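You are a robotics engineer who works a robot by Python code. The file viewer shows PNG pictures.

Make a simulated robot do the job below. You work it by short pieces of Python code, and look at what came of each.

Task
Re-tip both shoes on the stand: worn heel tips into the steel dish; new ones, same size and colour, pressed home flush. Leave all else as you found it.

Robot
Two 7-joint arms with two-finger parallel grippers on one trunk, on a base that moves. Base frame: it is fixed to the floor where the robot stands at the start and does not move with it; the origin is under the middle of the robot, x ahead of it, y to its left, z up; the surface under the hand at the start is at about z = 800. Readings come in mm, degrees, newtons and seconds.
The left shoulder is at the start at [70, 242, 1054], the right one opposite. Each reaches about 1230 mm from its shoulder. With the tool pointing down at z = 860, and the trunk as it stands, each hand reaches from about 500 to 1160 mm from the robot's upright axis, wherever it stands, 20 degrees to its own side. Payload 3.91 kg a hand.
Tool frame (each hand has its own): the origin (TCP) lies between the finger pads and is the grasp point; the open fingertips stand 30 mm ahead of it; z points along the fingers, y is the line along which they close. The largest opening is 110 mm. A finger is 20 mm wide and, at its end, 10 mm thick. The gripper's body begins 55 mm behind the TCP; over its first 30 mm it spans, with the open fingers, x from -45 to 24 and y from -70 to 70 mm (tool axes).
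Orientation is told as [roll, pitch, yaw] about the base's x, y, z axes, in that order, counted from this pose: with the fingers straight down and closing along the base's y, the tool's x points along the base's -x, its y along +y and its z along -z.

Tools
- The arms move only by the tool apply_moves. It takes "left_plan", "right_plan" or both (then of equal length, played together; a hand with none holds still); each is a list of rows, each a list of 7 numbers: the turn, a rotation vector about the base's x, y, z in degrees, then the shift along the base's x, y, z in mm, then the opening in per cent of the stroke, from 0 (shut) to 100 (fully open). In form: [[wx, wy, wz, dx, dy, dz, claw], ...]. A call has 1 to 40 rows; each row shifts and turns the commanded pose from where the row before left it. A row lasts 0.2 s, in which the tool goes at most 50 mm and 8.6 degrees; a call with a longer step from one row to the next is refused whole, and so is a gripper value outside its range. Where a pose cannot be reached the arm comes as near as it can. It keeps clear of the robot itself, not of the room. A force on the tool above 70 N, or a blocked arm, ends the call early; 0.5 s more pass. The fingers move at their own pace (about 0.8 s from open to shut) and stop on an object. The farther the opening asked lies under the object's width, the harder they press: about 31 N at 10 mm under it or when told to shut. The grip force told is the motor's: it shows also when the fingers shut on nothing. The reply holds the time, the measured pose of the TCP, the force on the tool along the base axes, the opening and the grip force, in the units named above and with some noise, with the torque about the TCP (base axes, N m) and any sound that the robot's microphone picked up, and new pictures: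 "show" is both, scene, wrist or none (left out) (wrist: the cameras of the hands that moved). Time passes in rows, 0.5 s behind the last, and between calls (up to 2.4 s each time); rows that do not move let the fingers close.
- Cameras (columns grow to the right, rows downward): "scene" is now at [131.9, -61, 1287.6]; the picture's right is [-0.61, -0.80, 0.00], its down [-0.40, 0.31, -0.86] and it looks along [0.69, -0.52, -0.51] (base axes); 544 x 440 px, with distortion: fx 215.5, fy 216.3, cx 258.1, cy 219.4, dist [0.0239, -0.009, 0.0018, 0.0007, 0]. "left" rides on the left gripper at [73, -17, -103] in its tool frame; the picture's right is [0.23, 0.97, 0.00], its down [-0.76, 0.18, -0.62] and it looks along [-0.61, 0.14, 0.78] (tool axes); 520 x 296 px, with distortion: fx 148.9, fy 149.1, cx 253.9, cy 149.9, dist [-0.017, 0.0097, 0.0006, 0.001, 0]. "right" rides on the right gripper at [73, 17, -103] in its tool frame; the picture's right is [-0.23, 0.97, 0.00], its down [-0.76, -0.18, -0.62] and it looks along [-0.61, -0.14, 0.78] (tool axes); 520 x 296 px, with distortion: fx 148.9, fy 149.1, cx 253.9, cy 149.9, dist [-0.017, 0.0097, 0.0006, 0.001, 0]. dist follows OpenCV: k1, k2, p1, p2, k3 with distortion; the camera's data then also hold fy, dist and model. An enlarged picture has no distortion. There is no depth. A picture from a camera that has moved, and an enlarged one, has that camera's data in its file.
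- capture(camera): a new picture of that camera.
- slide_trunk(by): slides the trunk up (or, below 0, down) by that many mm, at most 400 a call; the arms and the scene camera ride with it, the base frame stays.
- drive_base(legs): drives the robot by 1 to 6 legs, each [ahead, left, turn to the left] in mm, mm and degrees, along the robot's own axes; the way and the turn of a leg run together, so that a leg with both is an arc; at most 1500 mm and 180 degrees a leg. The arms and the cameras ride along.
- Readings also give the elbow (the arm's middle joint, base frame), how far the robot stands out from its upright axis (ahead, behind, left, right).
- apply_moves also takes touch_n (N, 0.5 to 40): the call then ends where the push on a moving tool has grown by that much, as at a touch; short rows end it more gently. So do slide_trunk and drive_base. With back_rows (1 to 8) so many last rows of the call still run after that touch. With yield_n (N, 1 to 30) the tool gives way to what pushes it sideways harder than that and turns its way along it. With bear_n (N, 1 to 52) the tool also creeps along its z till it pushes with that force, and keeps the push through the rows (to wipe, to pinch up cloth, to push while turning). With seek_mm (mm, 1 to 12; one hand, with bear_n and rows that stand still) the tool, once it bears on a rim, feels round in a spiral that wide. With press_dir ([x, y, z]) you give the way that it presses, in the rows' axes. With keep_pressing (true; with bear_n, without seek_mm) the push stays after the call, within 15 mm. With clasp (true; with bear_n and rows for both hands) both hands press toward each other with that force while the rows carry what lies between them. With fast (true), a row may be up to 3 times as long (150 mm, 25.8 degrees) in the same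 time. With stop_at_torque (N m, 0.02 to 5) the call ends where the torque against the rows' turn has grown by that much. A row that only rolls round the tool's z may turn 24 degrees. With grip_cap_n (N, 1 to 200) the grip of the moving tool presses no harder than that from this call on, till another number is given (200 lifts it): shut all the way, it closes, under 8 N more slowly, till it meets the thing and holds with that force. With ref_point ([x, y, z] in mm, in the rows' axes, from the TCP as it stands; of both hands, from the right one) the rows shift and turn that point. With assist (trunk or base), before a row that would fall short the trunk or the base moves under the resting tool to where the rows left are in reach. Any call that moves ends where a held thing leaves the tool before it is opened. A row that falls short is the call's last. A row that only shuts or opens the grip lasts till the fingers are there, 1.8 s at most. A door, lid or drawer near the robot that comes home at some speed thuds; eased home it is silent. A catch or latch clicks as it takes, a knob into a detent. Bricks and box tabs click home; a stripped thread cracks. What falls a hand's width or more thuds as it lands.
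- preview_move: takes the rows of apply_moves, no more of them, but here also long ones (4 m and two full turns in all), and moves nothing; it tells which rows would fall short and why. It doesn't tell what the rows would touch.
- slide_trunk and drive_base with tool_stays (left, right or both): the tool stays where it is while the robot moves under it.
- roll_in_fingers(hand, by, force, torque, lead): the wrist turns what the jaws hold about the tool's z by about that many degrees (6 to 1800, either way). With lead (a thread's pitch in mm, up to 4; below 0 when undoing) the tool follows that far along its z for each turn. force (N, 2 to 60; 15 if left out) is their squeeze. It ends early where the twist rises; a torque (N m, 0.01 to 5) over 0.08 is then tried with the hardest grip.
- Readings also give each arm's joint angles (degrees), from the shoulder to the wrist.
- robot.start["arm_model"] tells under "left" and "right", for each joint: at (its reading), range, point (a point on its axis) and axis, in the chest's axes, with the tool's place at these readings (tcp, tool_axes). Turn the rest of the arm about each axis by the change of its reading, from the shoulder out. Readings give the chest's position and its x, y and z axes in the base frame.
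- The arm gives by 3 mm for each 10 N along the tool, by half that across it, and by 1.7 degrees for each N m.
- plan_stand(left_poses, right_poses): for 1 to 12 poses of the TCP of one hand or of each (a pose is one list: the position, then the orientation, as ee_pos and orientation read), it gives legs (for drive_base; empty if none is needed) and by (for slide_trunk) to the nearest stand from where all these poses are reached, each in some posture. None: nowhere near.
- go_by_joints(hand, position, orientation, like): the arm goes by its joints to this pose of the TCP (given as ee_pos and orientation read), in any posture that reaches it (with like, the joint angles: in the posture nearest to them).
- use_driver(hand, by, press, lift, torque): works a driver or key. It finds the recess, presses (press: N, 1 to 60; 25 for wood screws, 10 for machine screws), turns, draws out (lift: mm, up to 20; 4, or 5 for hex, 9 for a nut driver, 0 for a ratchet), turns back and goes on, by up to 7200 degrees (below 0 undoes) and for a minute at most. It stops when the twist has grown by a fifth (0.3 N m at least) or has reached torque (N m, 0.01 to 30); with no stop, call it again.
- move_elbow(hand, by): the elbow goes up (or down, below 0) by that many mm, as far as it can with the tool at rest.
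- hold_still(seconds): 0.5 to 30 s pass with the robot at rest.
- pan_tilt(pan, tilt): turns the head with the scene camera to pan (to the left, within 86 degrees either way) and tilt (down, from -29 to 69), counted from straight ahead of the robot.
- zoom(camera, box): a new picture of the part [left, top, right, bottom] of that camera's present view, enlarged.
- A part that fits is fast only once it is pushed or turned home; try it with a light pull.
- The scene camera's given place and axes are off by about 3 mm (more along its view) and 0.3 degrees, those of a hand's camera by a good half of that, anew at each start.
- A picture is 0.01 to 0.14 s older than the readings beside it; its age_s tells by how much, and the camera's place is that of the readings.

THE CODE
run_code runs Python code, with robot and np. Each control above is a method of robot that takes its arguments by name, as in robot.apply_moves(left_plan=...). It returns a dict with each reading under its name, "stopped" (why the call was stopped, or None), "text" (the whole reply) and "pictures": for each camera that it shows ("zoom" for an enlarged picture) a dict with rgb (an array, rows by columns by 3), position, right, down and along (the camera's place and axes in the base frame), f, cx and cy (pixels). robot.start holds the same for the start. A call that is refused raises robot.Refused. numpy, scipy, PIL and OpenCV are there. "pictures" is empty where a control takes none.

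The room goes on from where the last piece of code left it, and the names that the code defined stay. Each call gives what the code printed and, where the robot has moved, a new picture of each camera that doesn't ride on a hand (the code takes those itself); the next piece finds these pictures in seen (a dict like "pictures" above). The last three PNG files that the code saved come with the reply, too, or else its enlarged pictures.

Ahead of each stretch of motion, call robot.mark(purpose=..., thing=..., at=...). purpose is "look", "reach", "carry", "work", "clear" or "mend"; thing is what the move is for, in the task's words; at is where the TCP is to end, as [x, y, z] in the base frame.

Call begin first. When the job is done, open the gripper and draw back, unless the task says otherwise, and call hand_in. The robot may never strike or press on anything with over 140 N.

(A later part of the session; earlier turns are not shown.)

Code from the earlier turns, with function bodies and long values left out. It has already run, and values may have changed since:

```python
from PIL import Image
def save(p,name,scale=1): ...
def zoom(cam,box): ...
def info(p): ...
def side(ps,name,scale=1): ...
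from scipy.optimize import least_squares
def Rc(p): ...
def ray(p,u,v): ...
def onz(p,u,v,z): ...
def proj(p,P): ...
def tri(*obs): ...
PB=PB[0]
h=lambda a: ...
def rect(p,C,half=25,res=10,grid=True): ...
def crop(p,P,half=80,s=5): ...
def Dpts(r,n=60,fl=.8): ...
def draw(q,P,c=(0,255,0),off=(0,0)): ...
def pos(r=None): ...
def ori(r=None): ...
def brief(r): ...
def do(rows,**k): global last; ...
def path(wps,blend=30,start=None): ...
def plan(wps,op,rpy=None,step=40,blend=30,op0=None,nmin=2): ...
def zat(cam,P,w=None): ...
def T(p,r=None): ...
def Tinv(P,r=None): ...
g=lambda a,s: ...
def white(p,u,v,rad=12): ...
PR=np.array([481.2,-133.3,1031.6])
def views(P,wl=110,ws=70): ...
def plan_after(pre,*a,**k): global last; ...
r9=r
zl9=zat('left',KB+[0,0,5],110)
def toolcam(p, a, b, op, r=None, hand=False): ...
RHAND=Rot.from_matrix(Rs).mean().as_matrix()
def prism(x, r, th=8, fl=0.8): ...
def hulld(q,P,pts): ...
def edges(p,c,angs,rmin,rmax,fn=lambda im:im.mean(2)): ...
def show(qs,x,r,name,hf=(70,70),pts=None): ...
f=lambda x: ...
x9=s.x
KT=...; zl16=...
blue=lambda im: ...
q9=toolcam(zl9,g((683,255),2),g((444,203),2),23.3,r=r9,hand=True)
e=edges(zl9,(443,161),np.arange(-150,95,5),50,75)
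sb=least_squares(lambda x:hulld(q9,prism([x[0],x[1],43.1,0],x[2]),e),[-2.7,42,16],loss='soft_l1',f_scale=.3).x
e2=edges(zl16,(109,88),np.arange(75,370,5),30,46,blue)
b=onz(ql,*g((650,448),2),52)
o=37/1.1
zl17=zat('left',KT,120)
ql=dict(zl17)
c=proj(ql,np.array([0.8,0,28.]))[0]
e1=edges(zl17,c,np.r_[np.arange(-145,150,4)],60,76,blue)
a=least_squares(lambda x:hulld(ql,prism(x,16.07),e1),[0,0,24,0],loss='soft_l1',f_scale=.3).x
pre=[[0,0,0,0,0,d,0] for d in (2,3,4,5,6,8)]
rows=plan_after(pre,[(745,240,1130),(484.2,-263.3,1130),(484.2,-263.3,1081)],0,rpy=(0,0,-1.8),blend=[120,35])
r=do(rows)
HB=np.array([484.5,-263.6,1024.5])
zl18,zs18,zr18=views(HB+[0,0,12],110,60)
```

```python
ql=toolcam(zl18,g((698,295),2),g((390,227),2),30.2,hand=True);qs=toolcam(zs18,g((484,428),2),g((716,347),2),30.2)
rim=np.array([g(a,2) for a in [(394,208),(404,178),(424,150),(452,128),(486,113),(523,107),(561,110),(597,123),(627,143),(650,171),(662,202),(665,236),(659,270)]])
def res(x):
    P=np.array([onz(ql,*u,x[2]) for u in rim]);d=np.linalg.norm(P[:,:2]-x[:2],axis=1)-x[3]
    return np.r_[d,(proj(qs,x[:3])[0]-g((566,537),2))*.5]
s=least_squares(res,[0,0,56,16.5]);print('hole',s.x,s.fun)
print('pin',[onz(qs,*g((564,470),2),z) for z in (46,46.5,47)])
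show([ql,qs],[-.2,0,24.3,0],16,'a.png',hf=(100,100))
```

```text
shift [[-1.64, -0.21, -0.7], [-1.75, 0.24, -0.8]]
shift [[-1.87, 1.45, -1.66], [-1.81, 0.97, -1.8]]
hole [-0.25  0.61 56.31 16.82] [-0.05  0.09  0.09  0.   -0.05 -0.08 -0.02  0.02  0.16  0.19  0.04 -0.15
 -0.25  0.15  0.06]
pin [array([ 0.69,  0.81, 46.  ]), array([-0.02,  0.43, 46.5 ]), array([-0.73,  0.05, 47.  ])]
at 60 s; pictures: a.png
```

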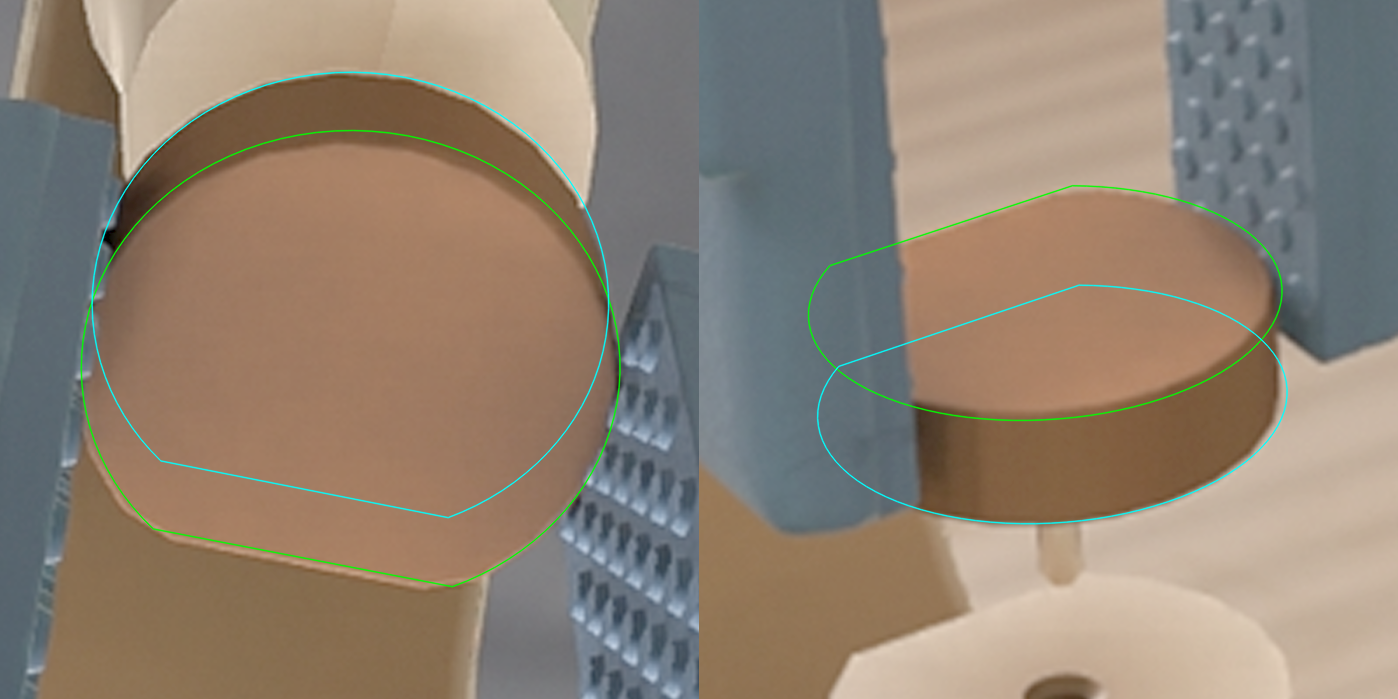

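```python
r=do([[0,0,-.2,0,.3,-4,0],[0,0,0,0,0,-4,0]]+[[0,0,0,0,0,-2,0]]*4,touch_n=5)
if r['stopped'] is None and r['left_force'][2]<3:
    robot.mark(purpose='work',thing='new tan heel tip, pressed into the beige heel',at=[484.8,-263.4,1057])
    r=do([[0,0,0,0,0,-2,0]]*2+[[0,0,0,0,0,-1.6,0]]*6,touch_n=18)
r19=r
zl19,zs19,zr19=views(HB+[0,0,5],110,60)
```

```text
t 62.5 pos [483.1, -264.2, 1066.9] ori [-0.1, 0.1, -1.5] F [-2.0, 1.7, -0.8] T [0.09, 0.08, -0.01] open 30.2 grip 31.2 stopped stopped in row 6 (left hand): the force on the tool changed by as much as was asked; the commanded pose now lies on the row's line, as far along as the tool got
  | left joints allow a turn about the tool's z of: [100.0, -300.0]
  | stopped in row 6 (left hand): the force on the tool changed by as much as was asked; the commanded pose now lies on the row's line, as far along as the tool got
at 63 s; pictures: scene, a.png, b.png, c.png
```

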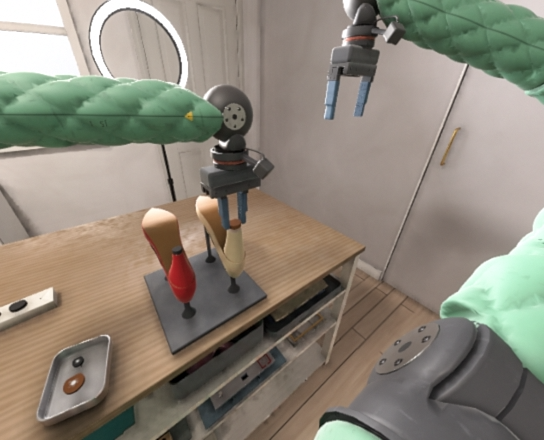

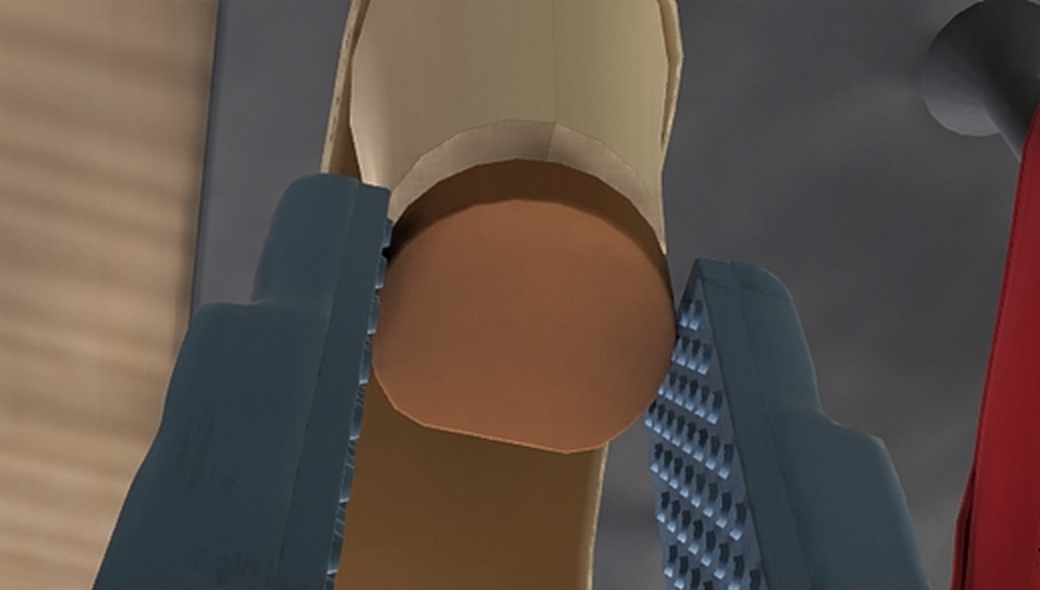

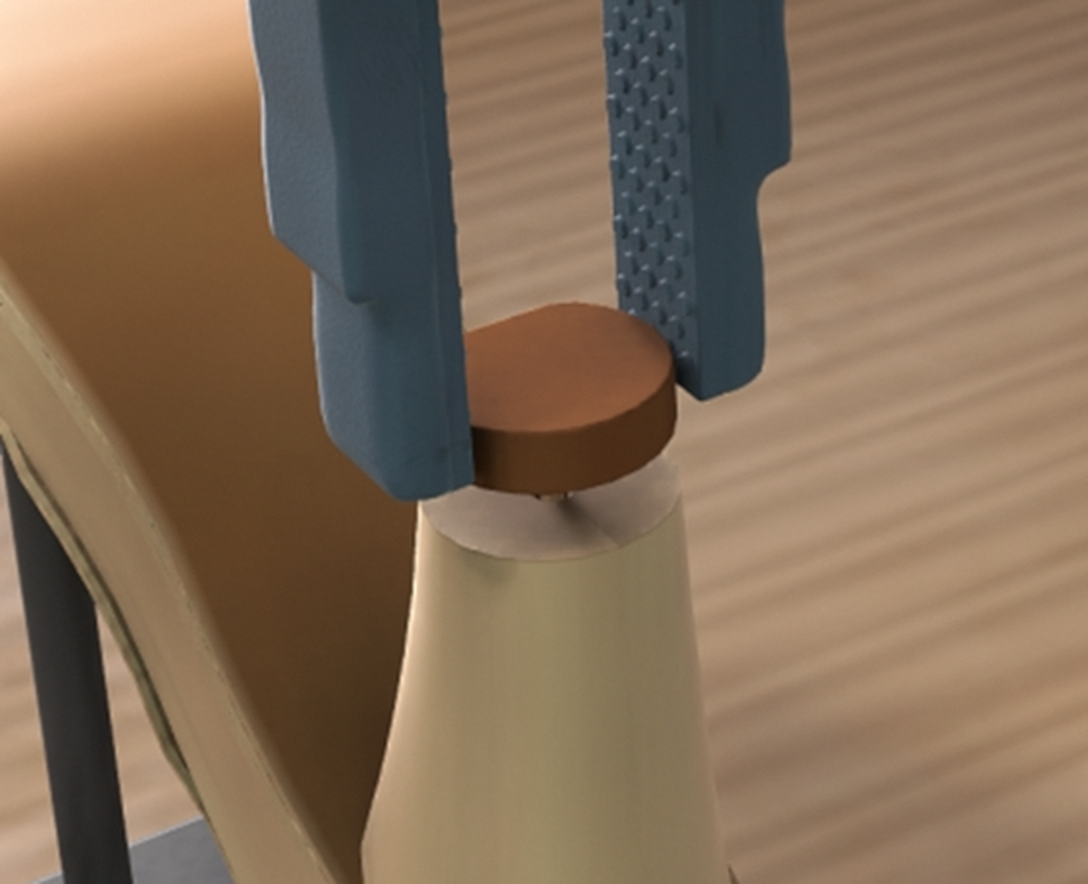

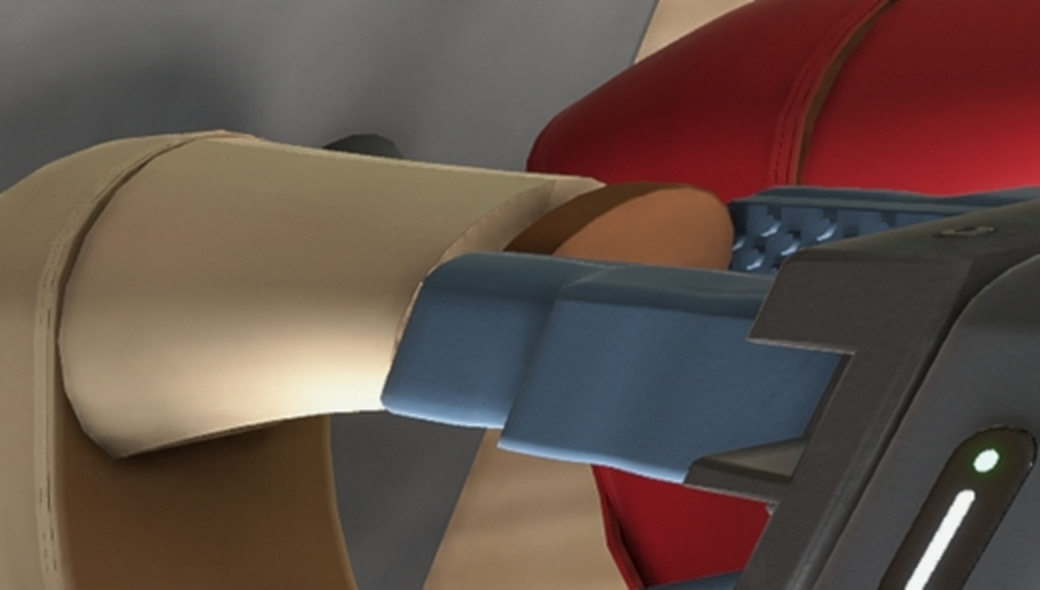

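```python
robot.mark(purpose='work',thing='new tan heel tip, pressed into the beige heel',at=[483.5,-263.8,1057])
r=do([[0,0,0,-.4,.4,-2,0]]+[[0,0,0,0,0,-2,0]]*2+[[0,0,0,0,0,-1.6,0]]*6,touch_n=20);r20=r
zl20,zs20,zr20=views(HB+[0,0,5],110,60)
```

```text
t 64.6 pos [484.2, -263.4, 1058.3] ori [-0.3, -0.1, -1.5] F [-1.4, -0.1, 14.1] T [0.08, 0.02, -0.04] open 30.2 grip 31.1 stopped None
  | left joints allow a turn about the tool's z of: [100.0, -290.0]
  | heard: snap
at 65 s; pictures: scene, a.png, b.png, c.png
```

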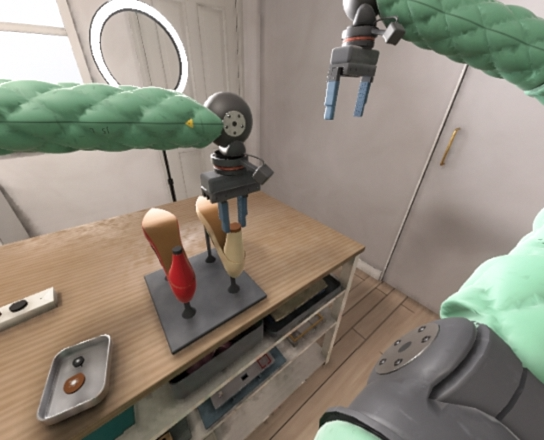

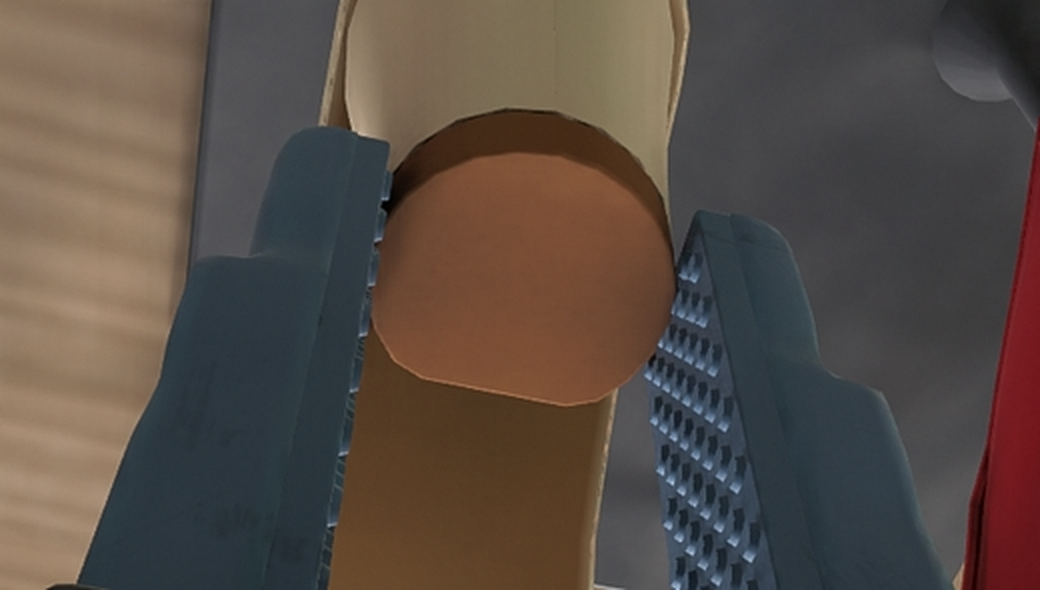

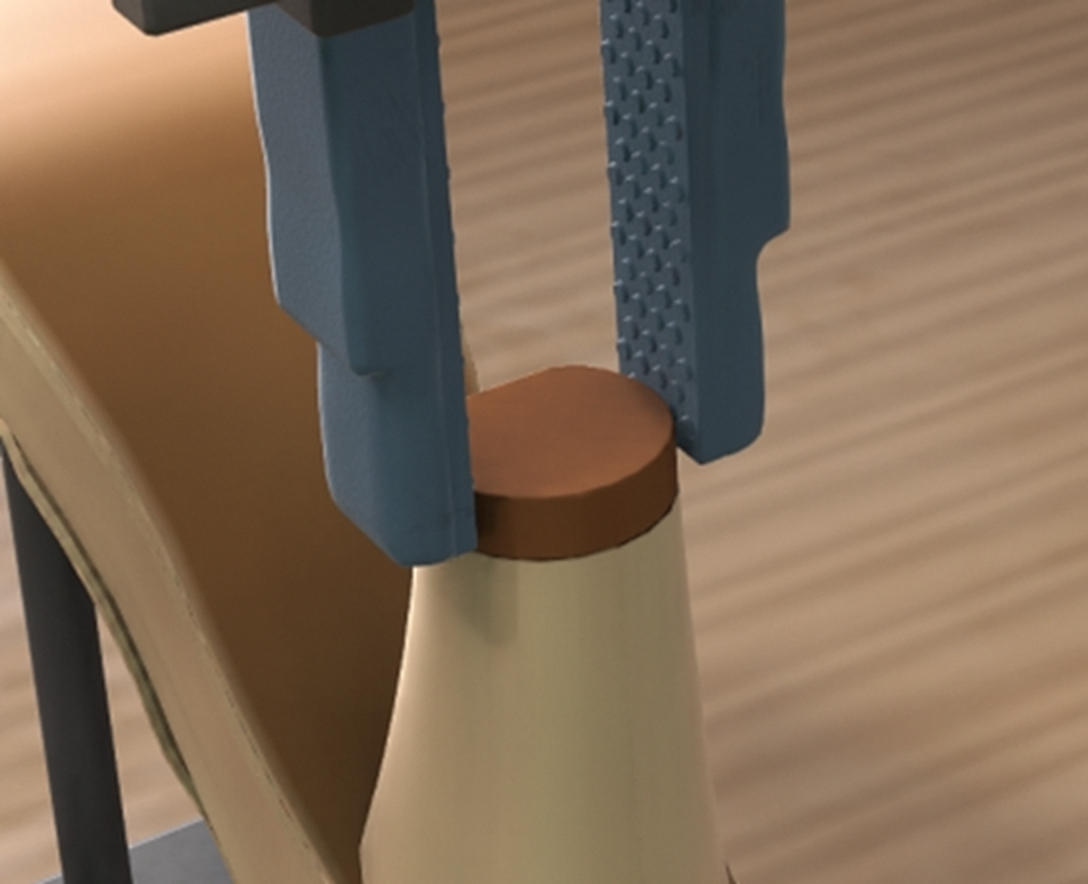

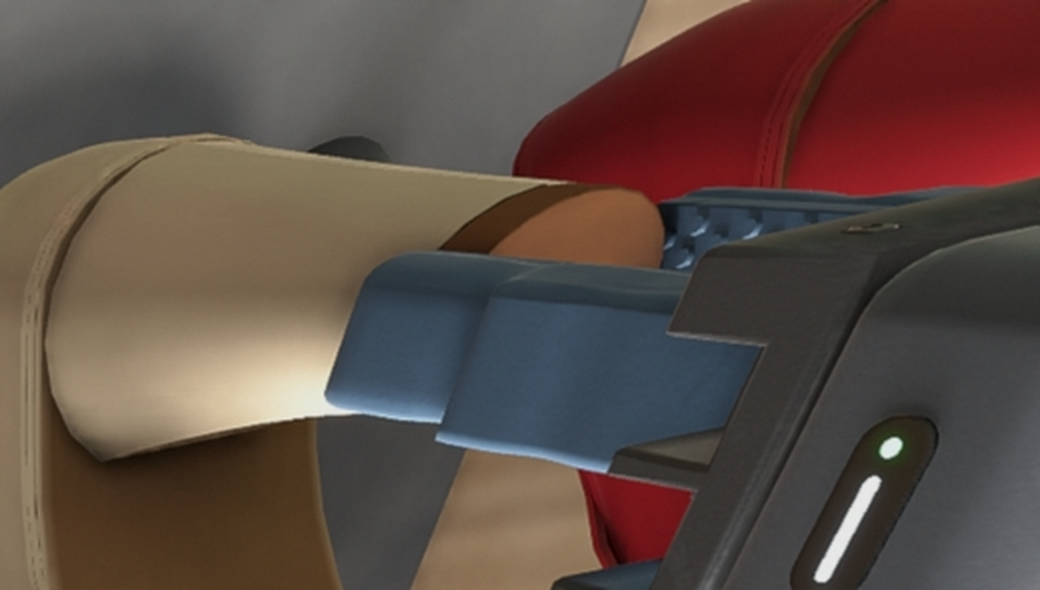

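```python
r=do([[0,0,0,0,0,2.8,0],[0,0,0,0,0,2.5,0],[0,0,0,0,0,1.6,0],[0]*7,[0]*7])
if r['left_force'][2]<-2 and 'pop' not in r['text']:
    robot.mark(purpose='clear',thing='new tan heel tip on the beige shoe',at=[520,-200,1200])
    r=do([[0,0,0,0,0,0,50]])
    p=pos()
    r=do(plan_after([[0,0,0,0,0,6,55],[0,0,0,0,0,14,65]],[(p[0],p[1],1125),(520,-200,1200)],110,op0=72,blend=25))
    a=[zat('scene',PR,60),zat('scene',PB,60)];side(a,'a.png',1.4)
    b=[zat('right',PR),zat('right',PB)];side(b,'b.png',1.4)
    c=[zat('left',PR),zat('left',PB),zat('left',[510,88,810],110)];side(c,'c.png')
```

```text
t 65.6 pos [484.2, -263.6, 1058.3] ori [-0.1, 0.0, -1.5] F [-1.5, 1.6, 0.9] T [0.07, 0.09, -0.01] open 30.2 grip 30.6 stopped None
  | left joints allow a turn about the tool's z of: [100.0, -300.0]
at 66 s; pictures: scene
```

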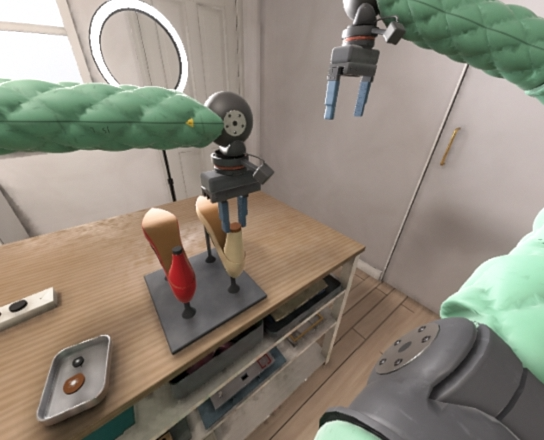

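```python
r=do([[0,0,0,0,0,1.6,0],[0]*7,[0]*7])
def finish():
    robot.mark(purpose='clear',thing='new tan heel tip on the beige shoe',at=[520,-200,1200])
    r=do([[0,0,0,0,0,0,50]])
    p=pos()
    r=do(plan_after([[0,0,0,0,0,6,55],[0,0,0,0,0,14,65]],[(p[0],p[1],1125),(520,-200,1200)],110,op0=72,blend=25))
    a=[zat('scene',PR,60),zat('scene',PB,60)];side(a,'a.png',1.4)
    b=[zat('right',PR),zat('right',PB)];side(b,'b.png',1.4)
    c=[zat('left',PR),zat('left',PB),zat('left',[510,88,810],110),zat('left',[772,210,830])];side(c,'c.png')
if r['left_force'][2]<-2 and 'pop' not in r['text']: finish()
else: views(HB+[0,0,5],110,60)
```

```text
t 66.3 pos [484.3, -263.6, 1058.3] ori [0.1, 0.1, -1.7] F [-1.0, 1.2, -4.1] T [0.12, 0.06, 0.01] open 30.2 grip 31.1 stopped None
  | left joints allow a turn about the tool's z of: [100.0, -300.0]
t 67.3 pos [482.8, -263.8, 1057.2] ori [0.2, 0.0, -1.7] F [0.1, 0.2, -0.1] T [0.0, 0.02, -0.01] open 55.4 grip 0.1 stopped None
  | left joints allow a turn about the tool's z of: [100.0, -300.0]
t 69.4 pos [522.8, -201.6, 1202.7] ori [0.1, -0.1, -1.9] F [-0.4, -0.6, 0.1] T [0.0, 0.02, -0.03] open 108.2 grip 0.0 stopped None
  | left joints allow a turn about the tool's z of: [90.0, -300.0]
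at 69 s; pictures: scene, a.png, b.png
```

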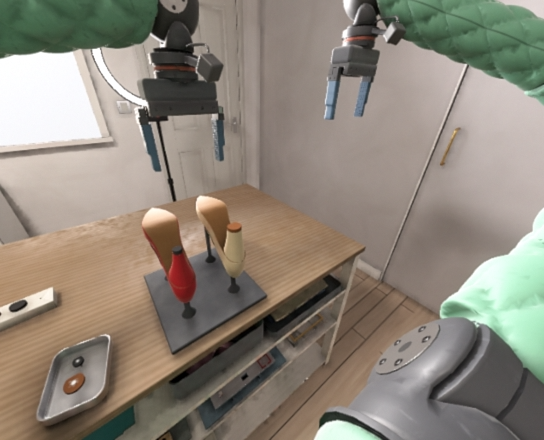

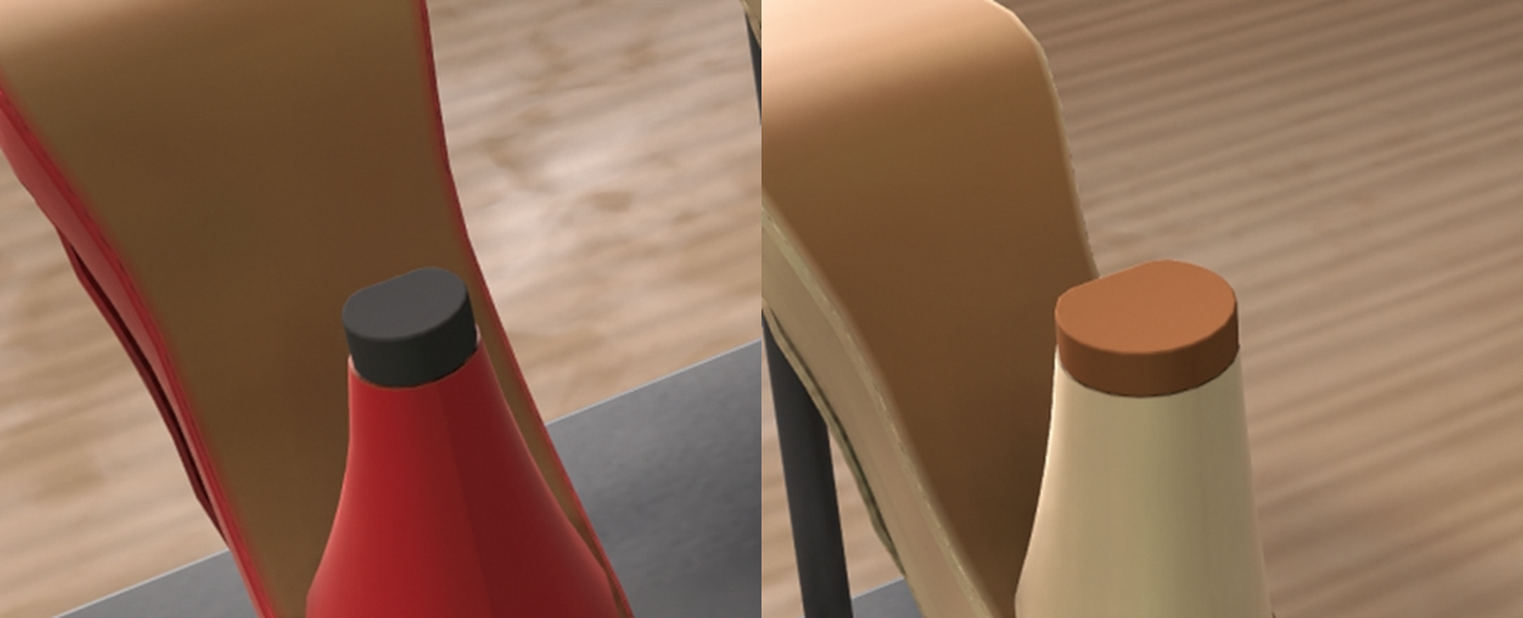

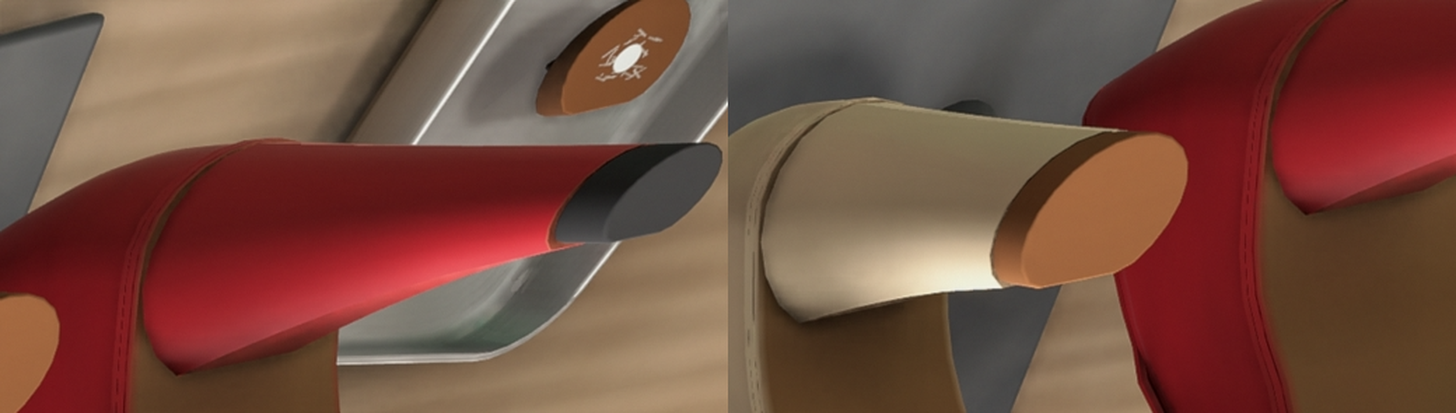

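```python
side([zat('scene',[510,88,810],120),zat('right',[772,230,830])],'a.png',1.3)
save(robot.capture(camera='left')['pictures']['left'],'b.png',2)
```

```text
at 69 s; pictures: a.png, b.png
```

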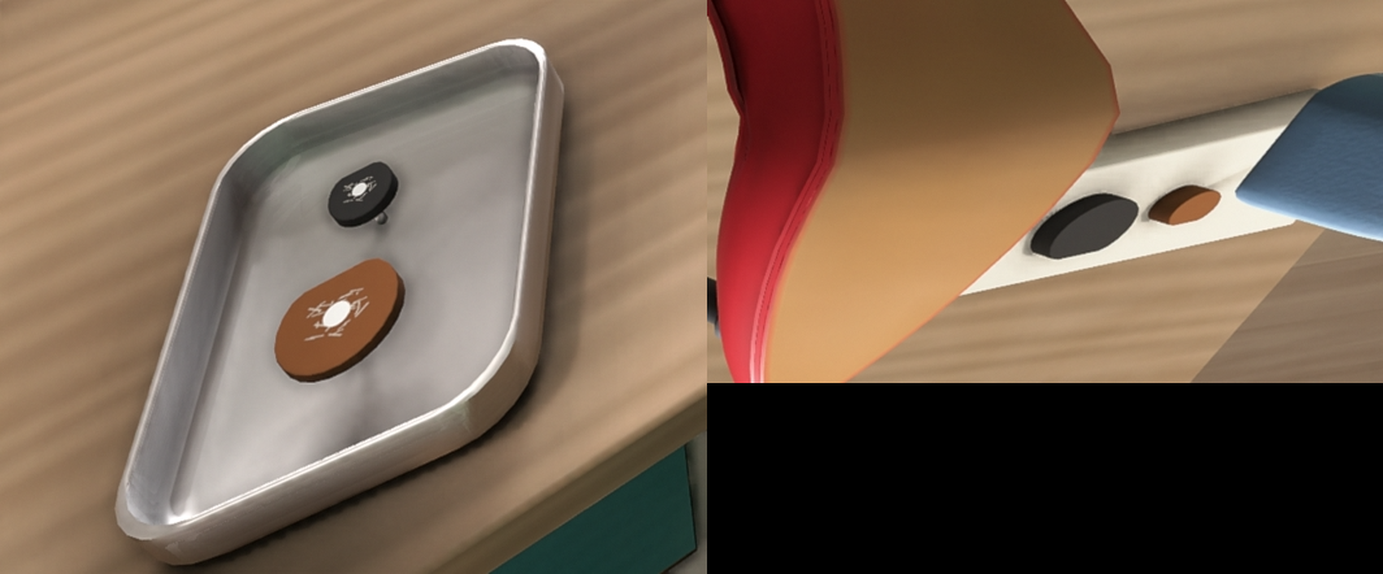

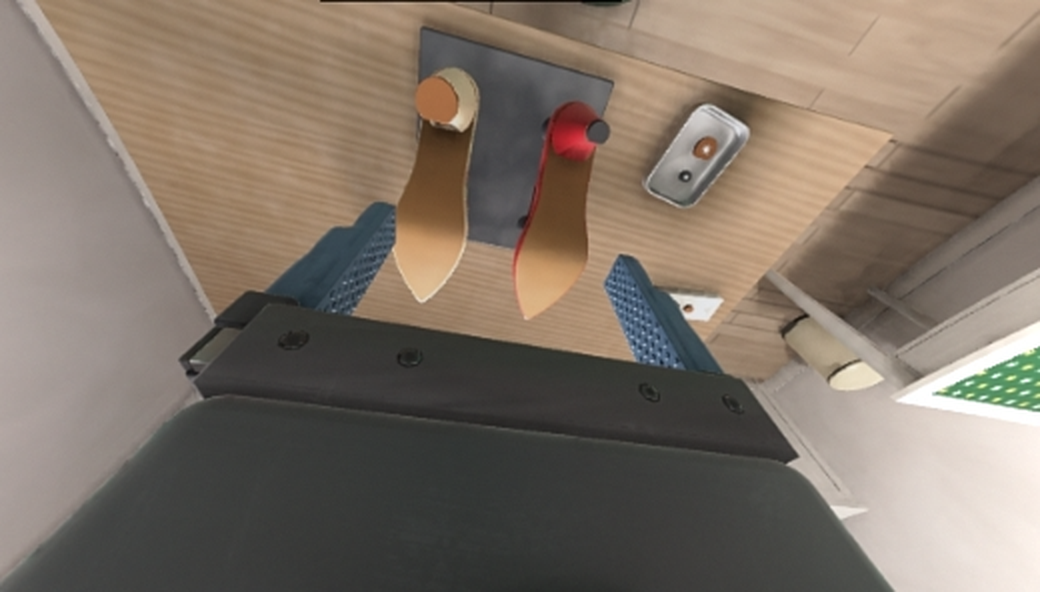

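```python
a=zat('scene',[510,88,810],120);b=zat('left',[510,88,810],110)
for n,P in (('black',[533,86,824]),('tan',[492,92,824])):
    print(n,proj(a,np.array(P,float)),proj(b,np.array(P,float)))
ims=[]
for z in (818,826):
    ims.append(np.concatenate([rect(a,[510,88,z],80,3.5,False),rect(b,[510,88,z],80,3.5,False)],1))
Image.fromarray(np.concatenate(ims,0)).save('a.png')
```

```text
black [[265.94 153.23]] [[247.53 188.42]]
tan [[251.21 247.76]] [[291.81 124.83]]
at 69 s; pictures: a.png
```

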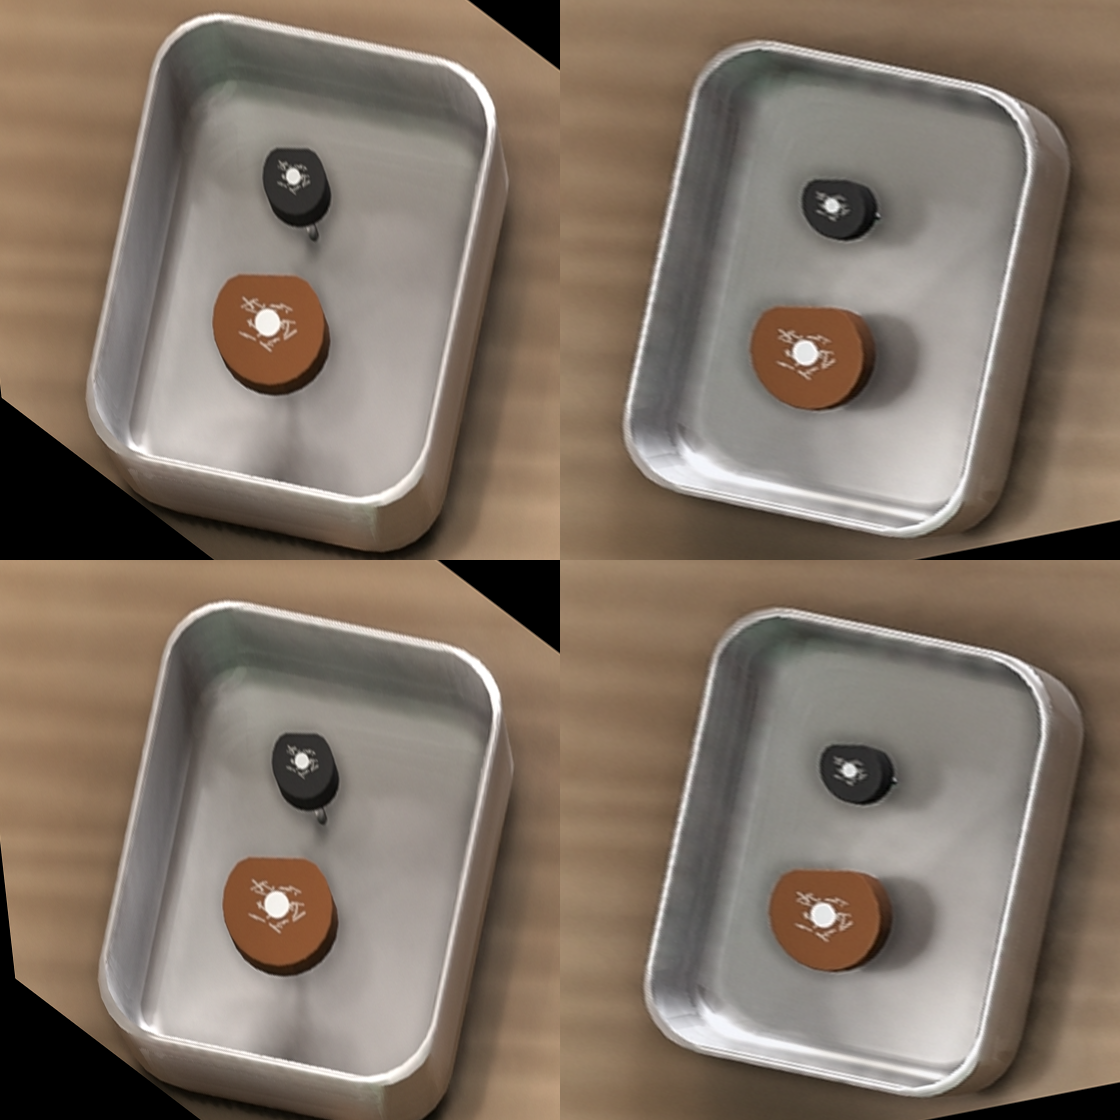

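Request:
hand_in()

```text
Handed in.
```

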